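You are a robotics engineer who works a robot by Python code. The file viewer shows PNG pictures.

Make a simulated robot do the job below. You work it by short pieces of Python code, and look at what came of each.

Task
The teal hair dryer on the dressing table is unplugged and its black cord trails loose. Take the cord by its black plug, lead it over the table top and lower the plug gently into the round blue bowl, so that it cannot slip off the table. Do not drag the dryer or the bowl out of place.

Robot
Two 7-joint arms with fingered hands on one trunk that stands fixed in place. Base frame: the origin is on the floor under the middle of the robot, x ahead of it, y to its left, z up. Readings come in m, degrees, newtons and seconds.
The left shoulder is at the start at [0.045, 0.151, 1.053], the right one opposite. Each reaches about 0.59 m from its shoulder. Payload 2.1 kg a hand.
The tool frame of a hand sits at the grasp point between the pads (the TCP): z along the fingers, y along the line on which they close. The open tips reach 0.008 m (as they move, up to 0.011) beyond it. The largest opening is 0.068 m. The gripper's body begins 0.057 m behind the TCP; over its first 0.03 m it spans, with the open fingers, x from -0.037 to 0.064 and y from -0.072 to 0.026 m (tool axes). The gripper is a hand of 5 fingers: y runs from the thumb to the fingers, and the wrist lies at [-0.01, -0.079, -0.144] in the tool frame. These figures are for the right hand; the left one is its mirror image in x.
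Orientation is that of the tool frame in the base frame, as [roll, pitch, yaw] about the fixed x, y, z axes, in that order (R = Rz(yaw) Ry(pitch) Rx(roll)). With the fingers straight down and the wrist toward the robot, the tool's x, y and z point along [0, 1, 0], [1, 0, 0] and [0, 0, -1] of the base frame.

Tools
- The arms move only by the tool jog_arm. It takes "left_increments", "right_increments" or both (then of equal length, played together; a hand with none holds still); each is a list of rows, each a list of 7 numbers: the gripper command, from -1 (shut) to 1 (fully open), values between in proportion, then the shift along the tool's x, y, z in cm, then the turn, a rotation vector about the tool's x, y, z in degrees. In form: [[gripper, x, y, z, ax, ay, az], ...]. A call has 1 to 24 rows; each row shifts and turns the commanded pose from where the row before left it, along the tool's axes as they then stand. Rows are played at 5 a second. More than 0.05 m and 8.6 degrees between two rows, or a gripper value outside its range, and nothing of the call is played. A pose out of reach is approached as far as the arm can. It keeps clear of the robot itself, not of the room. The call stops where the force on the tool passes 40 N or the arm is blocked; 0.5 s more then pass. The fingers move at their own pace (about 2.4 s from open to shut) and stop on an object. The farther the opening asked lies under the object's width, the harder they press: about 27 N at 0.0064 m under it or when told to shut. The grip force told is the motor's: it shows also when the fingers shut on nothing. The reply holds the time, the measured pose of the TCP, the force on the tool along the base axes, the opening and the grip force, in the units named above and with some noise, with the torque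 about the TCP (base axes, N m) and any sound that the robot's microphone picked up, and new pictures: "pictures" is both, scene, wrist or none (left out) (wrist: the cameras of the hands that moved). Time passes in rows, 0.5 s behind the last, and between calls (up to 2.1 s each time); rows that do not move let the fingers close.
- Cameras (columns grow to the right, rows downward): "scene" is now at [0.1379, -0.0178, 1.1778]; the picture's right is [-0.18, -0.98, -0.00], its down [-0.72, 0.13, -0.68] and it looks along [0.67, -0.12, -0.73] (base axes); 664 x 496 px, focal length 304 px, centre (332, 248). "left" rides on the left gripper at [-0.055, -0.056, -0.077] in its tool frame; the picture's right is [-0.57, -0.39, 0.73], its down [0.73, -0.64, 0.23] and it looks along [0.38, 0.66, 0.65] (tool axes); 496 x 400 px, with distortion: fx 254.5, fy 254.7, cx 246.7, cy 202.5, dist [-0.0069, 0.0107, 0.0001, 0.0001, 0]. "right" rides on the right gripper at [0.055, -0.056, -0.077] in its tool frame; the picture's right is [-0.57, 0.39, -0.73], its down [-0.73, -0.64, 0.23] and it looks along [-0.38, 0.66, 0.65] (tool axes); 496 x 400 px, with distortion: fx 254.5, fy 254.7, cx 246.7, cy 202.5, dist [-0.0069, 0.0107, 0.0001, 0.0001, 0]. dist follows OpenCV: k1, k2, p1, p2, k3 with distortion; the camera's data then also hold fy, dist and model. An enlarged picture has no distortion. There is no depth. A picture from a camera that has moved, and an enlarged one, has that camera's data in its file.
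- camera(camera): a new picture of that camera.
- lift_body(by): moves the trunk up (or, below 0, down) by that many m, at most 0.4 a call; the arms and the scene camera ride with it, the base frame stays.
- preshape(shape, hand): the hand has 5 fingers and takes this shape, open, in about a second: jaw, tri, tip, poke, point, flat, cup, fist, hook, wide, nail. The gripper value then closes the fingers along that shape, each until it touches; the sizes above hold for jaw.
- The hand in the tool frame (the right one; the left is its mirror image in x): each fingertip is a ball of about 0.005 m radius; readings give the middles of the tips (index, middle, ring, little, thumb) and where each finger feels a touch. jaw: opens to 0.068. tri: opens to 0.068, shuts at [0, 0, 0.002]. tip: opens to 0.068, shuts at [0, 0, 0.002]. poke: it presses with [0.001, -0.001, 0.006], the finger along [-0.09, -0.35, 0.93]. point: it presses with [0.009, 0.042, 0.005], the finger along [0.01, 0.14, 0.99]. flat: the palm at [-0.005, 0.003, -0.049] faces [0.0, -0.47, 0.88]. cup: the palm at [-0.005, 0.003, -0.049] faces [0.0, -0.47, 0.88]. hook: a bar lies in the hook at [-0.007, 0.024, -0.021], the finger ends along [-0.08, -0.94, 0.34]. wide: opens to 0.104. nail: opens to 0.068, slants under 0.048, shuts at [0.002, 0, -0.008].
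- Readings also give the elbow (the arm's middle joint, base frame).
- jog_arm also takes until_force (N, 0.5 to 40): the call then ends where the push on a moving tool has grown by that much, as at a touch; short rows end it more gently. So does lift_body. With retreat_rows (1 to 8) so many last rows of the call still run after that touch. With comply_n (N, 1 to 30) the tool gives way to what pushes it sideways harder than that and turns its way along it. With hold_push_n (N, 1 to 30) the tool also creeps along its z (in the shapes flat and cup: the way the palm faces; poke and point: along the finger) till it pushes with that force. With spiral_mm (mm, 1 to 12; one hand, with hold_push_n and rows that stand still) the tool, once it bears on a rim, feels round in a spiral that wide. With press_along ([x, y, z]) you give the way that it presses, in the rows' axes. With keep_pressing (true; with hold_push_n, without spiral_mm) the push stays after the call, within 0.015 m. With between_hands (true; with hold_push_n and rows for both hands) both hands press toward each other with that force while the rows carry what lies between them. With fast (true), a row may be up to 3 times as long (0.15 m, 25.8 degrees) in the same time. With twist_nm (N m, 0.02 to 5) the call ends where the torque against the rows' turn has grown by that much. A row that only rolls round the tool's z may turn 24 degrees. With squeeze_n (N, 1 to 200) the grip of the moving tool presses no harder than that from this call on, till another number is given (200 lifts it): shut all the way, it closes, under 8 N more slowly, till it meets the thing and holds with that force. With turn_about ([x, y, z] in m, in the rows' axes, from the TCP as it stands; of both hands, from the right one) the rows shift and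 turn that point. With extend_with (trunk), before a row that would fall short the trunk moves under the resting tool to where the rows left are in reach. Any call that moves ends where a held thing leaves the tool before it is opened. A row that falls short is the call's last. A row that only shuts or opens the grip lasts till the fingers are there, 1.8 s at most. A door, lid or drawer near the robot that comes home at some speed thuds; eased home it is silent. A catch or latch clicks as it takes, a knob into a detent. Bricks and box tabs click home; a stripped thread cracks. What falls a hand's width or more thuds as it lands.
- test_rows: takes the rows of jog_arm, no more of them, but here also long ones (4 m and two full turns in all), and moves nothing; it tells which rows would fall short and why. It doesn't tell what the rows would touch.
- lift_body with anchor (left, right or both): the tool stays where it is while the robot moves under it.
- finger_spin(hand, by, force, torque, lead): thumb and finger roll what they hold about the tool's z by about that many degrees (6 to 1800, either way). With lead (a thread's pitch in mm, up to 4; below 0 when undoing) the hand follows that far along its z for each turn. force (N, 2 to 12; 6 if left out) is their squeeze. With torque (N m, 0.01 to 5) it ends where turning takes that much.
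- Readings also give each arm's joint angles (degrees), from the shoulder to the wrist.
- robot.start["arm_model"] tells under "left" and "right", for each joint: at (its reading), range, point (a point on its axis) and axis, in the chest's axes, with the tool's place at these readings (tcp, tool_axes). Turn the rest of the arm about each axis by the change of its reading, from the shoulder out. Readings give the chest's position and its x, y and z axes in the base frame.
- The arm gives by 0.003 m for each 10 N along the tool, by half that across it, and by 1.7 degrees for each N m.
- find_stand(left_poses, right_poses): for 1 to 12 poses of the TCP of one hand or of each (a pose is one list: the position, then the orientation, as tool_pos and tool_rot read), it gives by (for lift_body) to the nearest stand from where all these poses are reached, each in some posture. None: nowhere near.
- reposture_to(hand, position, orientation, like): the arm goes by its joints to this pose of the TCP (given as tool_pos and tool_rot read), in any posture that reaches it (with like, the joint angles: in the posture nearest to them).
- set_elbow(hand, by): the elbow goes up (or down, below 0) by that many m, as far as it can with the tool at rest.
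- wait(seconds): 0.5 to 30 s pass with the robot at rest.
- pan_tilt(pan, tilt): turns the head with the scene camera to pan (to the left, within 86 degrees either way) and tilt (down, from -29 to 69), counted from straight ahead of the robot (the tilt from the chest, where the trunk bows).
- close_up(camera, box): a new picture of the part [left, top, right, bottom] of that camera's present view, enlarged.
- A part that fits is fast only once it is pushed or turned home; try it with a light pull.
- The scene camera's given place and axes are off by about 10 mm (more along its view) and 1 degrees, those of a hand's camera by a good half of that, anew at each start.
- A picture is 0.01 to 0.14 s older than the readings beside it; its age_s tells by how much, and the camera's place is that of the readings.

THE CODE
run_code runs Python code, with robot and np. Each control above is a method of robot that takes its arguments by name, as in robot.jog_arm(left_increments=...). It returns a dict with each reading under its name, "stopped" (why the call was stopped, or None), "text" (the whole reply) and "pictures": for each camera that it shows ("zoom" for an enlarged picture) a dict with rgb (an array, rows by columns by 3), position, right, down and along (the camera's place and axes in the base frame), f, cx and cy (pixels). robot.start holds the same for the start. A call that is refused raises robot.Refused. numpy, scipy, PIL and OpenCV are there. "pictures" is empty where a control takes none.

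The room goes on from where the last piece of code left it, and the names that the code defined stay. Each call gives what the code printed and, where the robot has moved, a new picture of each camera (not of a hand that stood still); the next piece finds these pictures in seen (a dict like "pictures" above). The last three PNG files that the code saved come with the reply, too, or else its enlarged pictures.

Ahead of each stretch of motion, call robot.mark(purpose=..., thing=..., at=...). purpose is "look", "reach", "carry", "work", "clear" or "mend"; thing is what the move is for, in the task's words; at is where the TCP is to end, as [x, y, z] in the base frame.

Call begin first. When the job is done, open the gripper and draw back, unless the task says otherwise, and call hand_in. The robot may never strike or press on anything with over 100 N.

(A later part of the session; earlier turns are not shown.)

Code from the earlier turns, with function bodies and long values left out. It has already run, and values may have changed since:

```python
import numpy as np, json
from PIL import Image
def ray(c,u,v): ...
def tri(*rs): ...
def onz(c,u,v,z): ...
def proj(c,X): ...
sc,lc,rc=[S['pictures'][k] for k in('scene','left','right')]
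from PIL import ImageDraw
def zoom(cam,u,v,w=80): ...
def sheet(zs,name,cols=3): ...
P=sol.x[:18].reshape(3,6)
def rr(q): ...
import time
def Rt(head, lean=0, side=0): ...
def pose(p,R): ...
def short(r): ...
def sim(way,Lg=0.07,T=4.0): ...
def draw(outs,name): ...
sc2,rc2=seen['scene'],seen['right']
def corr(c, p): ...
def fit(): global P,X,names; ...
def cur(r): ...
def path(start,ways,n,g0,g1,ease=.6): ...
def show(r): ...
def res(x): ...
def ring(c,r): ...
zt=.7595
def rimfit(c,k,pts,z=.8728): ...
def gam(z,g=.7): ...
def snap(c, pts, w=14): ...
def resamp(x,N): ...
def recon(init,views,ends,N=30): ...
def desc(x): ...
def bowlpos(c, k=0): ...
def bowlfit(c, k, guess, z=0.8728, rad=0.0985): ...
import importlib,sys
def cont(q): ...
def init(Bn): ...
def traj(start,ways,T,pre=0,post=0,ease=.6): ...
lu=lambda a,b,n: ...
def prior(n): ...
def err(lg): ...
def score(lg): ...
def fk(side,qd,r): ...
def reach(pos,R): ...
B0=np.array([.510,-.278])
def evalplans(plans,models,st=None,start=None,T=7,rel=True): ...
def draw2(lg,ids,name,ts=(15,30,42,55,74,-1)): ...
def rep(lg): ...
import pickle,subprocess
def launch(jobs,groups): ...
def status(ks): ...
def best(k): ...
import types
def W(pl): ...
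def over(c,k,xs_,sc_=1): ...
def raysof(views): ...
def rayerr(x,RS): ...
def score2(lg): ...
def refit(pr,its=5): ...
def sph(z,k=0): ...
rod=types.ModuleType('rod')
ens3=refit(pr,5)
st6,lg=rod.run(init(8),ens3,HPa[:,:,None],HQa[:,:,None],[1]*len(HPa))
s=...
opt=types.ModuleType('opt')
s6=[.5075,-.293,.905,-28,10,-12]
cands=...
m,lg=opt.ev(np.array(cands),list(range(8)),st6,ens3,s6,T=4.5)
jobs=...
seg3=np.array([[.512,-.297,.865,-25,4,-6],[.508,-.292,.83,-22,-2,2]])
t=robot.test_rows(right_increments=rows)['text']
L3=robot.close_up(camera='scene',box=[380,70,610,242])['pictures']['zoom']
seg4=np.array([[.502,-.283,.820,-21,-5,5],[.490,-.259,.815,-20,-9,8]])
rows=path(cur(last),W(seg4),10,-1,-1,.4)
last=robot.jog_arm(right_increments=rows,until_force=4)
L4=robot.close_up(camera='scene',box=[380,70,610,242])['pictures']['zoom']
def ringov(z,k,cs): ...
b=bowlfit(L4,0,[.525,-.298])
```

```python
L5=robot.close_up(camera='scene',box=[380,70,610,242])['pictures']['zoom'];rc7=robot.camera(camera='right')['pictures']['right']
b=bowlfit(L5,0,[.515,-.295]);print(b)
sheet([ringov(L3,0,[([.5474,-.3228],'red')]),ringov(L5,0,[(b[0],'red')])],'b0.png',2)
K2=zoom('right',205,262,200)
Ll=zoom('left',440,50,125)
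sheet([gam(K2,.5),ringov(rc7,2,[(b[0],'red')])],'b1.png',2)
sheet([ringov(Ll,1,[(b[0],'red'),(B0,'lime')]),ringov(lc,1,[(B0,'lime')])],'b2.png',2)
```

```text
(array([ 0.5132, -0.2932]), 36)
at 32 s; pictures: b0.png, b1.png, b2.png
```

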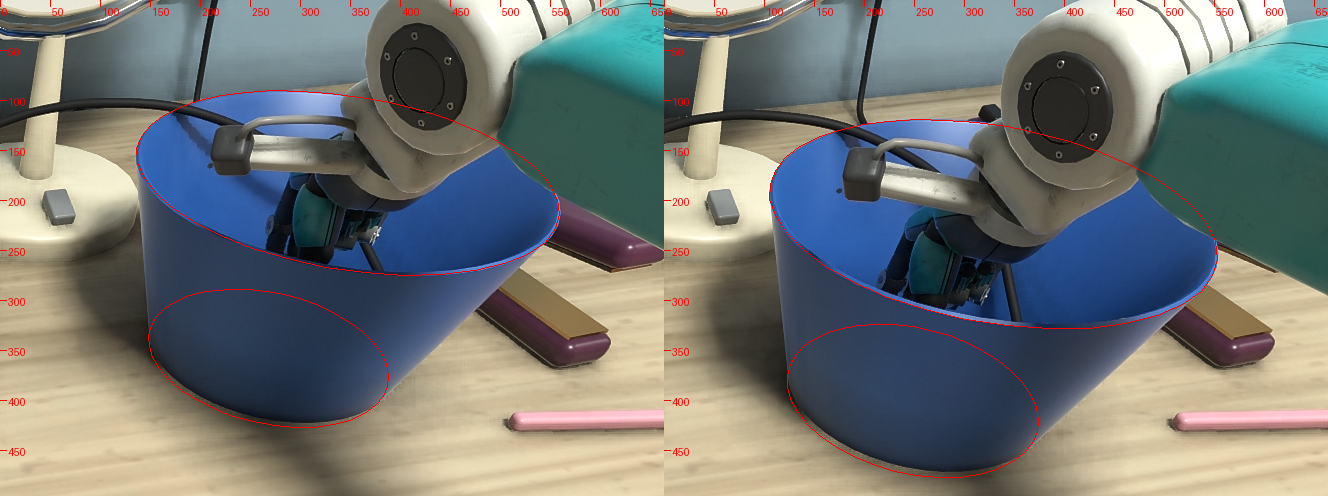

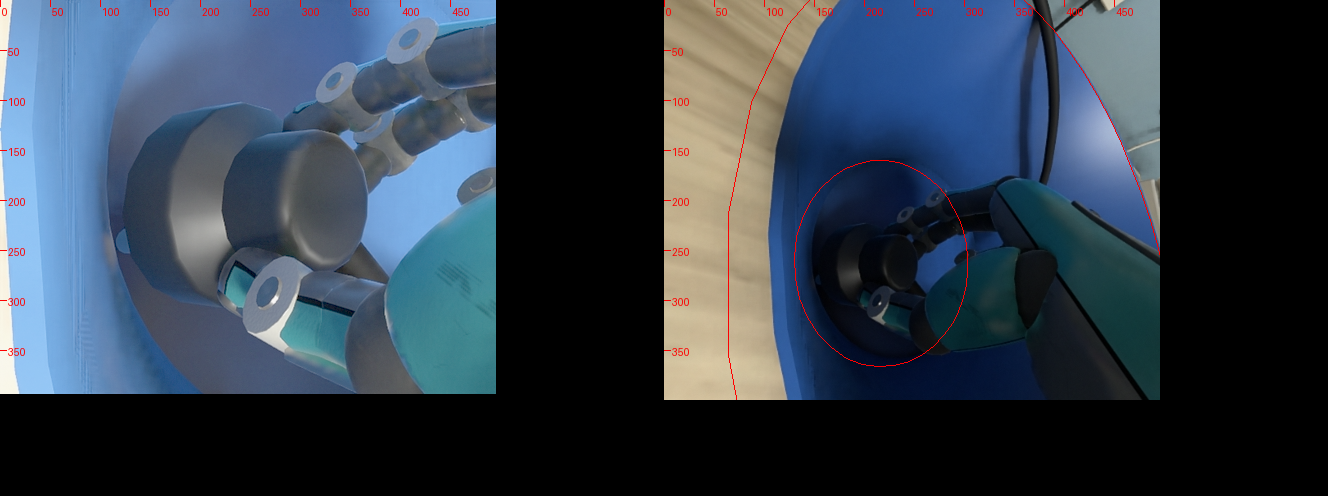

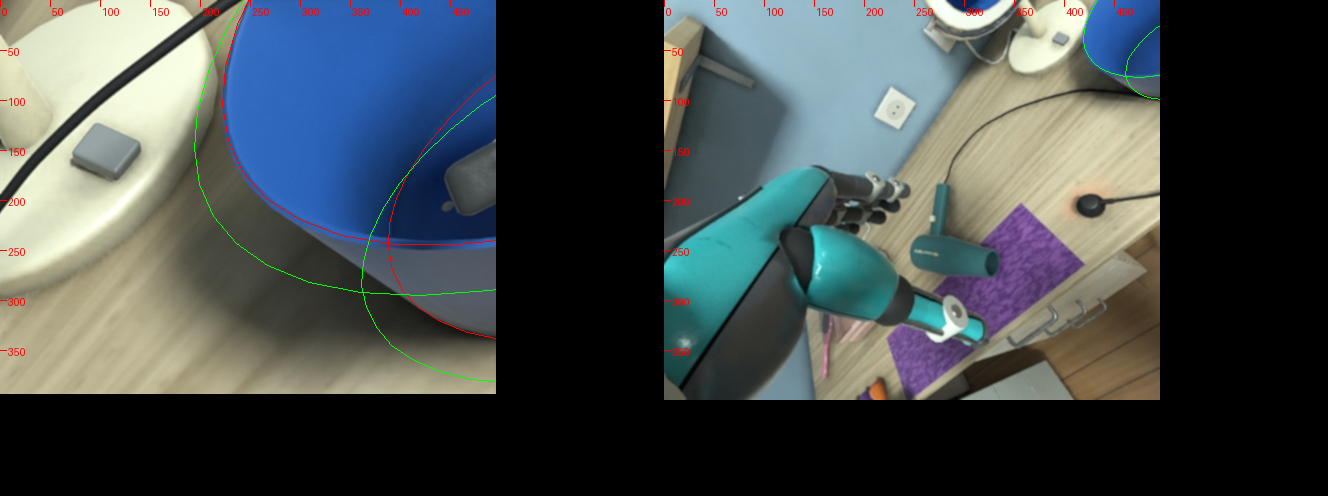

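```python
p,R=cur(last)
robot.mark(purpose='mend',thing='round blue bowl',at=[.491,-.243,.813])
last=robot.jog_arm(right_increments=path((p,R),[(p+[.0005,.016,0],R)],5,-1,-1,.3),until_force=3);show(last)
L5=robot.close_up(camera='scene',box=[380,70,610,242])['pictures']['zoom'];b=bowlfit(L5,0,[.51,-.28]);print(b)
if np.linalg.norm(b[0]-B0)<.01:
    p,R=cur(last)
    robot.mark(purpose='carry',thing='black plug',at=[.494,-.246,.806])
    last=robot.jog_arm(right_increments=path((p,R),[([p[0]+.003,p[1]-.003,.806],R)],5,-1,-1,0),until_force=1.5);show(last)
    L5=robot.close_up(camera='scene',box=[380,70,610,242])['pictures']['zoom'];b=bowlfit(L5,0,[.51,-.28]);print(b)
K2=zoom('right',205,262,200)
sheet([ringov(L5,0,[(B0,'lime')]),gam(K2,.5)],'b0.png',2)
```

```text
time_s: 34.0
right_tool_pos: [0.4908, -0.2412, 0.8124]
right_tool_rot: [-170.8, -7.9, 68.3]
right_contact_force: [-0.4, -0.5, 0.9]
right_torque: [-0.03, -0.04, 0.0]
right_gripper_width: 0.0146
right_gripper_force: 8.6
right_shape: tri
right_fingertips: [[0.0051, 0.0109, 0.0027], [-0.0072, 0.0093, 0.0019], [-0.0157, -0.0031, -0.0433], [-0.0243, -0.0033, -0.0461], [0.0001, -0.0171, 0.002]]
right_touch: [[0.0041, 0.0081, 0.0031], [-0.0045, 0.0067, 0.0023], -, -, [0.0001, -0.0131, 0.0027]]
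right_joint angles: [104.3, 46.7, -96.0, 66.4, 79.9, -63.2, 46.6]
right_elbow: [0.2257, -0.2919, 0.9693]
right joints allow a turn about the tool's z of: [50.0, -50.0]
trunk travel left (down, up): [-0.2, 0.704]
chest position: [0.0428, -0.0012, 0.9608]
chest axes: [[0.9849, 0.0003, -0.1731], [0.0, 1.0, 0.0016], [0.1731, -0.0016, 0.9849]]
head pan, tilt: [-10.2, 46.8]
(array([ 0.5065, -0.281 ]), 35)
time_s: 35.5
right_tool_pos: [0.4951, -0.2443, 0.8062]
right_tool_rot: [-170.6, -8.0, 68.4]
right_contact_force: [0.6, 0.5, 0.3]
right_torque: [0.01, 0.0, 0.0]
right_gripper_width: 0.0073
right_gripper_force: 5.4
right_shape: tri
right_fingertips: [[0.0054, 0.0044, 0.001], [-0.0056, 0.0016, 0.0002], [-0.0157, -0.0031, -0.0433], [-0.0243, -0.0033, -0.0461], [-0.0002, -0.0043, 0.0001]]
right_touch: [[0.0094, 0.0035, 0.0019], -, -, -, -]
right_joint angles: [103.2, 45.9, -95.8, 64.1, 80.3, -62.1, 45.2]
right_elbow: [0.2269, -0.2921, 0.9667]
right joints allow a turn about the tool's z of: [50.0, -50.0]
trunk travel left (down, up): [-0.2, 0.704]
chest position: [0.0427, -0.0011, 0.9608]
chest axes: [[0.9849, 0.0002, -0.173], [0.0, 1.0, 0.0014], [0.173, -0.0014, 0.9849]]
head pan, tilt: [-10.2, 46.8]
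(array([ 0.512 , -0.2731]), 36)
at 36 s; pictures: scene, right, b0.png
```

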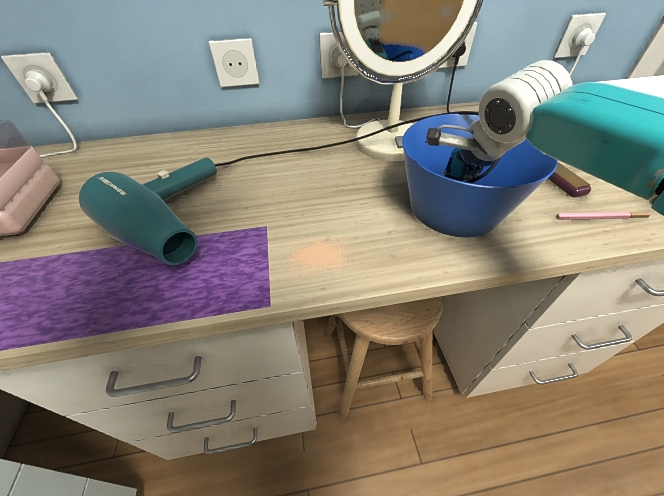

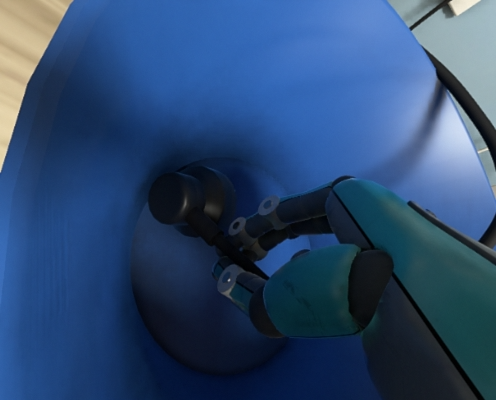

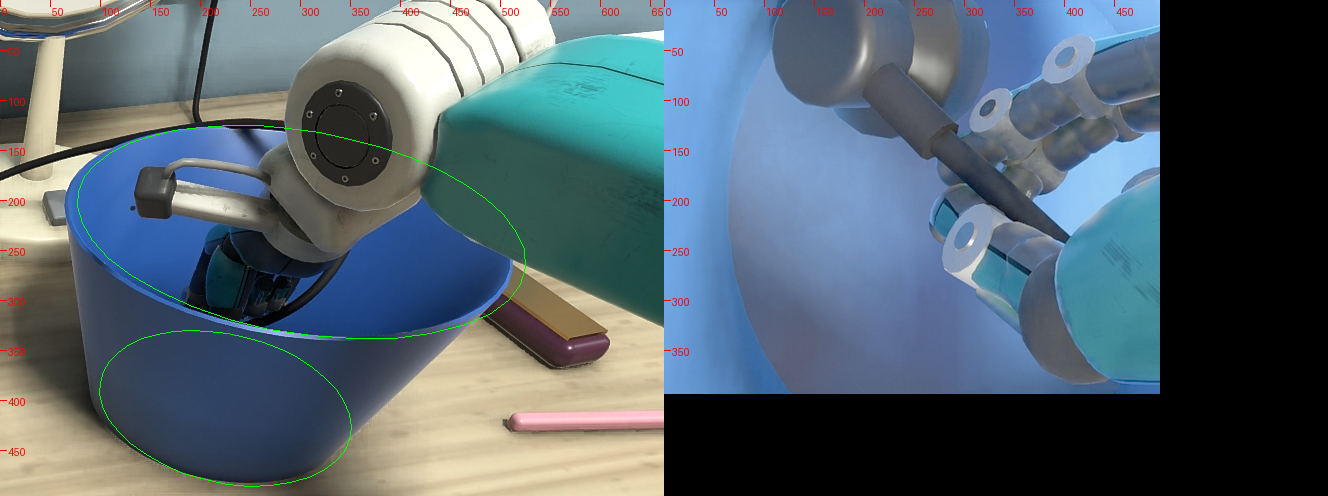

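```python
robot.mark(purpose='clear',thing='black plug',at=[.495,-.244,.806])
last=robot.jog_arm(right_increments=[[.4,0,0,0,0,0,0]]);show(last)
L5=robot.close_up(camera='scene',box=[380,70,610,242])['pictures']['zoom'];b=bowlfit(L5,0,[.51,-.28]);print(b)
K2=zoom('right',215,255,260)
sheet([ringov(L5,0,[(B0,'lime')]),gam(K2,.5)],'b0.png',2)
```

```text
time_s: 37.0
right_tool_pos: [0.4951, -0.2445, 0.8062]
right_tool_rot: [-170.6, -8.0, 68.4]
right_contact_force: [0.5, 0.3, 0.4]
right_mean force: [-0.23, -0.05, 0.25]
right_torque: [0.01, -0.03, 0.01]
right_gripper_width: 0.0475
right_gripper_force: 0.1
right_shape: tri
right_fingertips: [[0.0061, 0.0291, 0.0031], [-0.0048, 0.028, 0.0037], [-0.0164, -0.0039, -0.0374], [-0.0242, -0.0051, -0.0409], [-0.0001, -0.0288, 0.0019]]
right_joint angles: [103.2, 45.9, -95.8, 64.1, 80.3, -62.1, 45.2]
right_elbow: [0.2271, -0.2906, 0.9667]
right joints allow a turn about the tool's z of: [50.0, -50.0]
trunk travel left (down, up): [-0.2, 0.704]
chest position: [0.0427, -0.0011, 0.9608]
chest axes: [[0.9849, 0.0003, -0.1731], [0.0, 1.0, 0.0015], [0.1731, -0.0014, 0.9849]]
head pan, tilt: [-10.2, 46.8]
(array([ 0.5118, -0.2729]), 36)
at 37 s; pictures: scene, right, b0.png
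```

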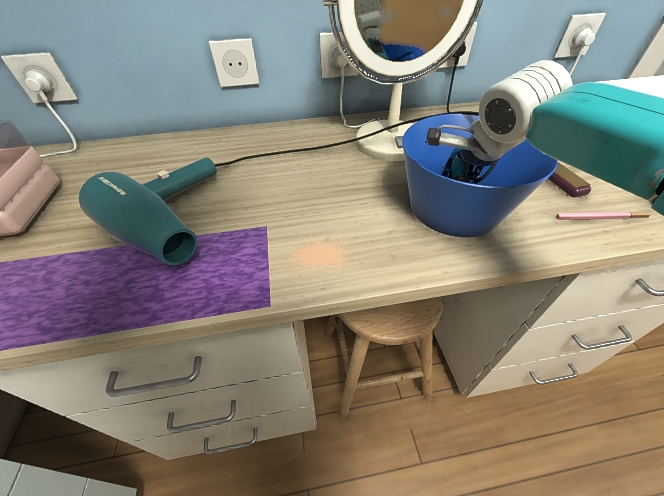

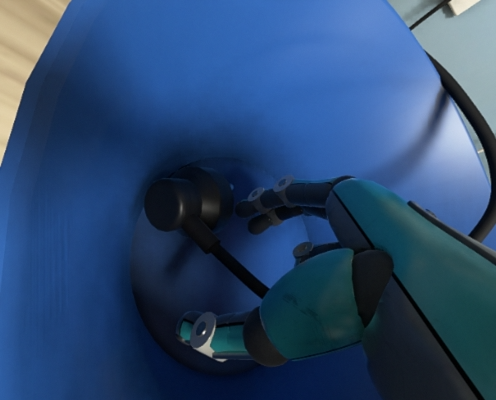

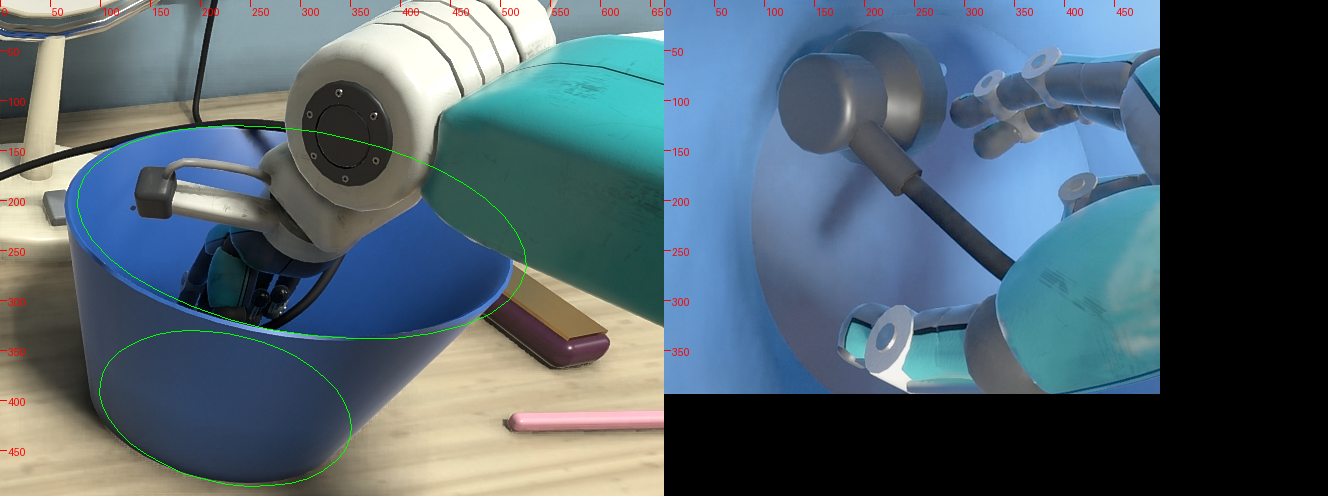

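```python
p,R=cur(last)
ways=[([.494,-.245,.85],R),([.487,-.247,.905],Rt(-20,-4,4)),([.42,-.275,1.0],Rt(-15,5,0))]
rows=path((p,R),ways,16,.4,.4,.7)
for i,g in zip(range(9,16),np.linspace(.5,1,7)): rows[i][0]=float(g)
t=robot.test_rows(right_increments=rows)['text'];print(t)
if t.startswith('every'):
    robot.mark(purpose='clear',thing='black plug',at=[.42,-.275,1.0])
    last=robot.jog_arm(right_increments=rows);show(last)
    L6=robot.close_up(camera='scene',box=[380,70,610,242])['pictures']['zoom'];print(bowlfit(L6,0,[.51,-.28]))
```

```text
every row is in reach
right fingertips at the last pose, as now bent (base frame): [[0.449, -0.277, 1.0], [0.445, -0.288, 1.0], [0.408, -0.29, 1.037], [0.405, -0.297, 1.041], [0.391, -0.268, 0.996]]
time_s: 41.1
right_tool_pos: [0.4183, -0.2753, 0.9999]
right_tool_rot: [175.3, -0.3, 75.1]
right_contact_force: [-0.2, 0.4, 0.7]
right_torque: [-0.02, 0.03, -0.03]
right_gripper_width: 0.0631
right_gripper_force: 0.1
right_shape: tri
right_fingertips: [[0.0066, 0.0383, 0.002], [-0.0046, 0.0391, 0.0024], [-0.0164, -0.0039, -0.0374], [-0.0242, -0.0051, -0.0409], [0.0, -0.0389, 0.0018]]
right_joint angles: [133.7, 60.4, -89.5, 87.1, 78.1, -88.6, 38.7]
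right_elbow: [0.1625, -0.3286, 1.0297]
right joints allow a turn about the tool's z of: [100.0, -80.0]
trunk travel left (down, up): [-0.2, 0.704]
chest position: [0.0425, -0.002, 0.9598]
chest axes: [[0.9849, 0.0003, -0.173], [0.0, 1.0, 0.0017], [0.173, -0.0017, 0.9849]]
head pan, tilt: [-10.2, 46.8]
(array([ 0.5106, -0.2724]), 65)
at 41 s; pictures: scene, right, 555_zoom.png
```

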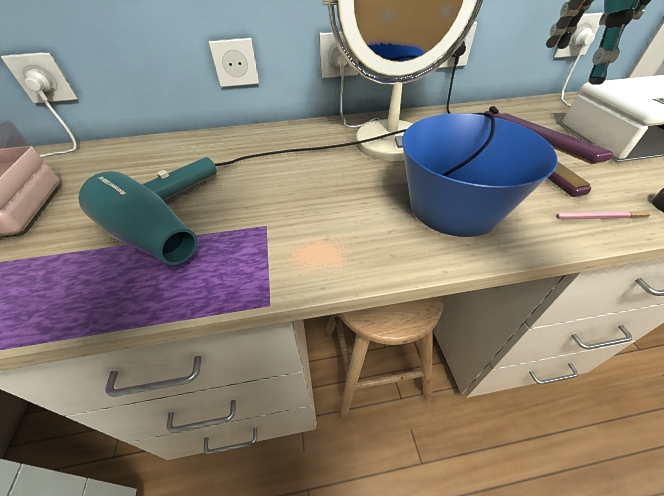

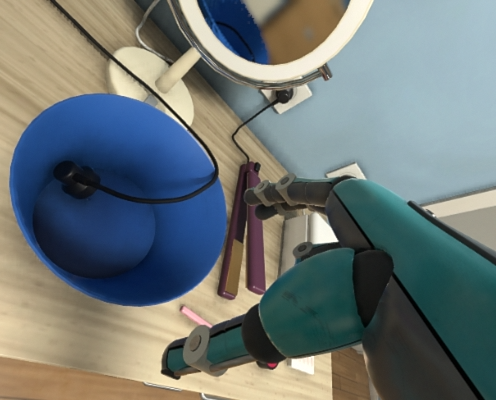

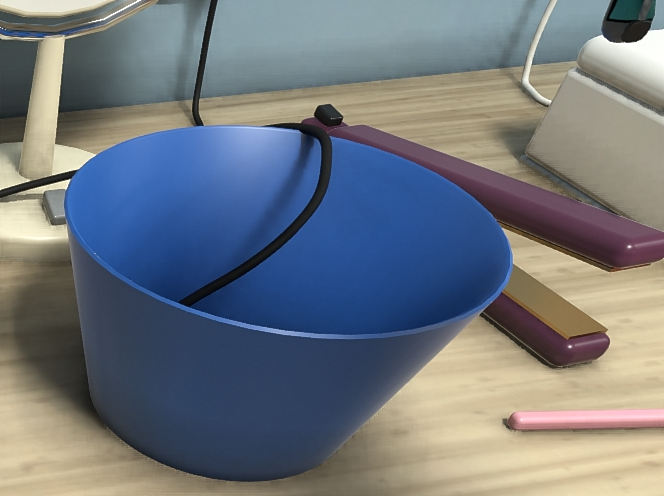

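```python
Ka=zoom('right',125,175,250)
r=robot.wait(seconds=4)
L7=robot.close_up(camera='scene',box=[380,70,610,242])['pictures']['zoom'];print(bowlfit(L7,0,[.51,-.28]),bowlfit(sc2,0,[.51,-.28]))
Kb=zoom('right',125,175,250)
scE=robot.camera(camera='scene')['pictures']['scene']
sheet([gam(Ka),gam(Kb)],'b0.png',2)
sheet([{'rgb':np.clip(np.abs(scE['rgb'].astype(int)-sc2['rgb'])*2,0,255).astype('uint8')},zoom('left',400,55,150)],'b1.png',2)
```

```text
(array([ 0.5106, -0.2723]), 65) (array([ 0.5107, -0.2771]), 65)
at 45 s; pictures: scene, b0.png, b1.png
```

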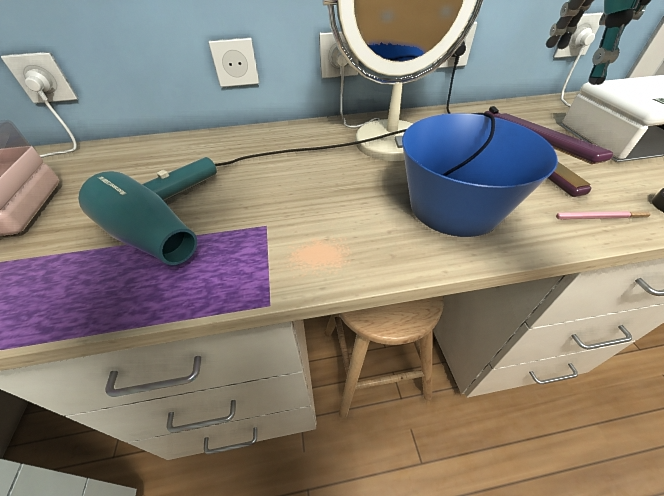

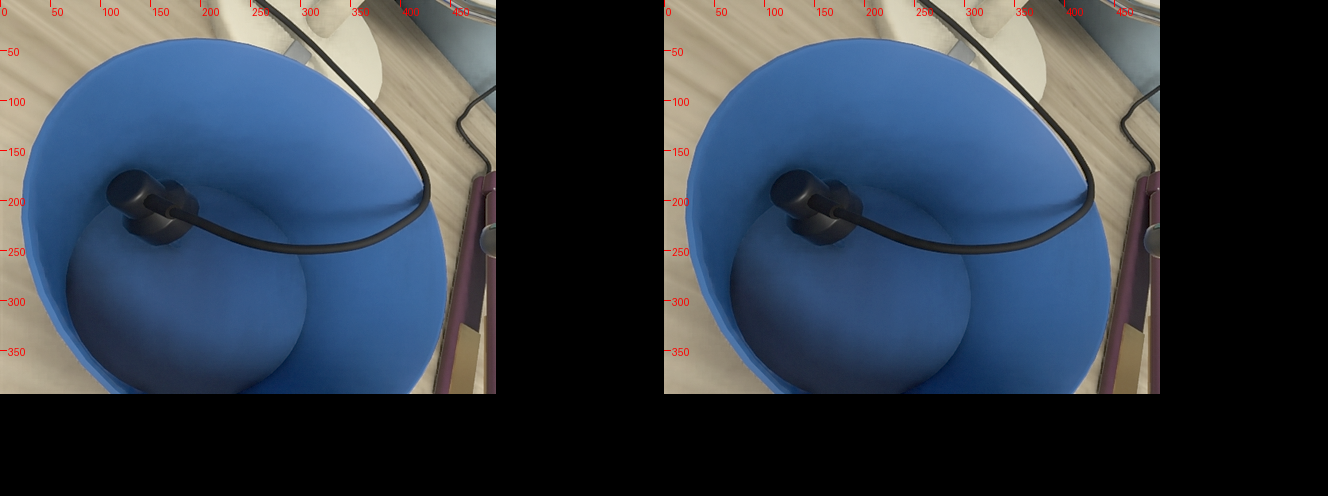

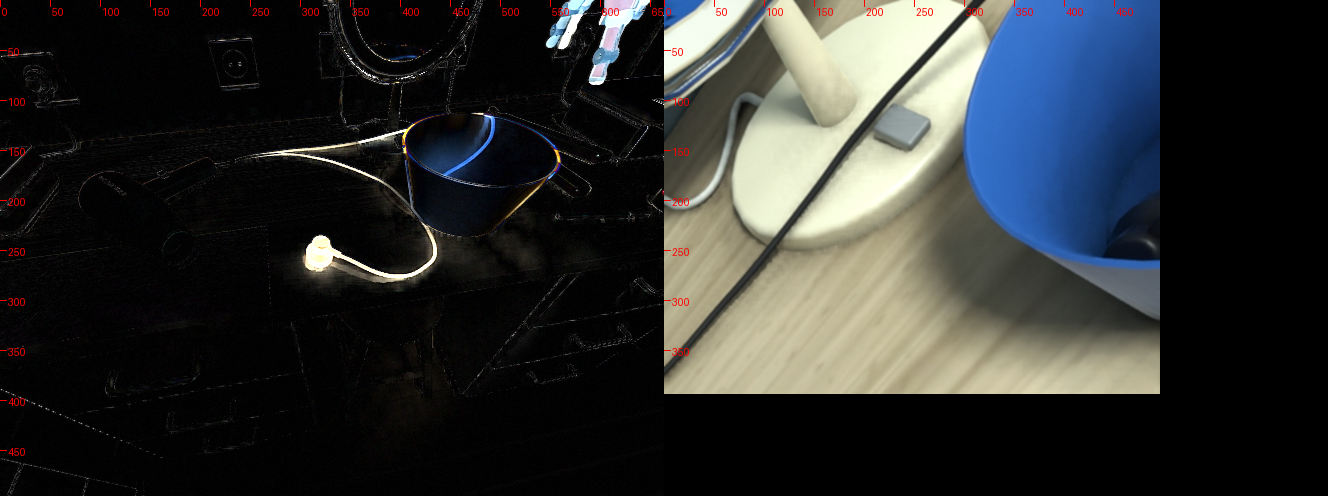

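Request:
hand_in()

```text
Handed in.
```

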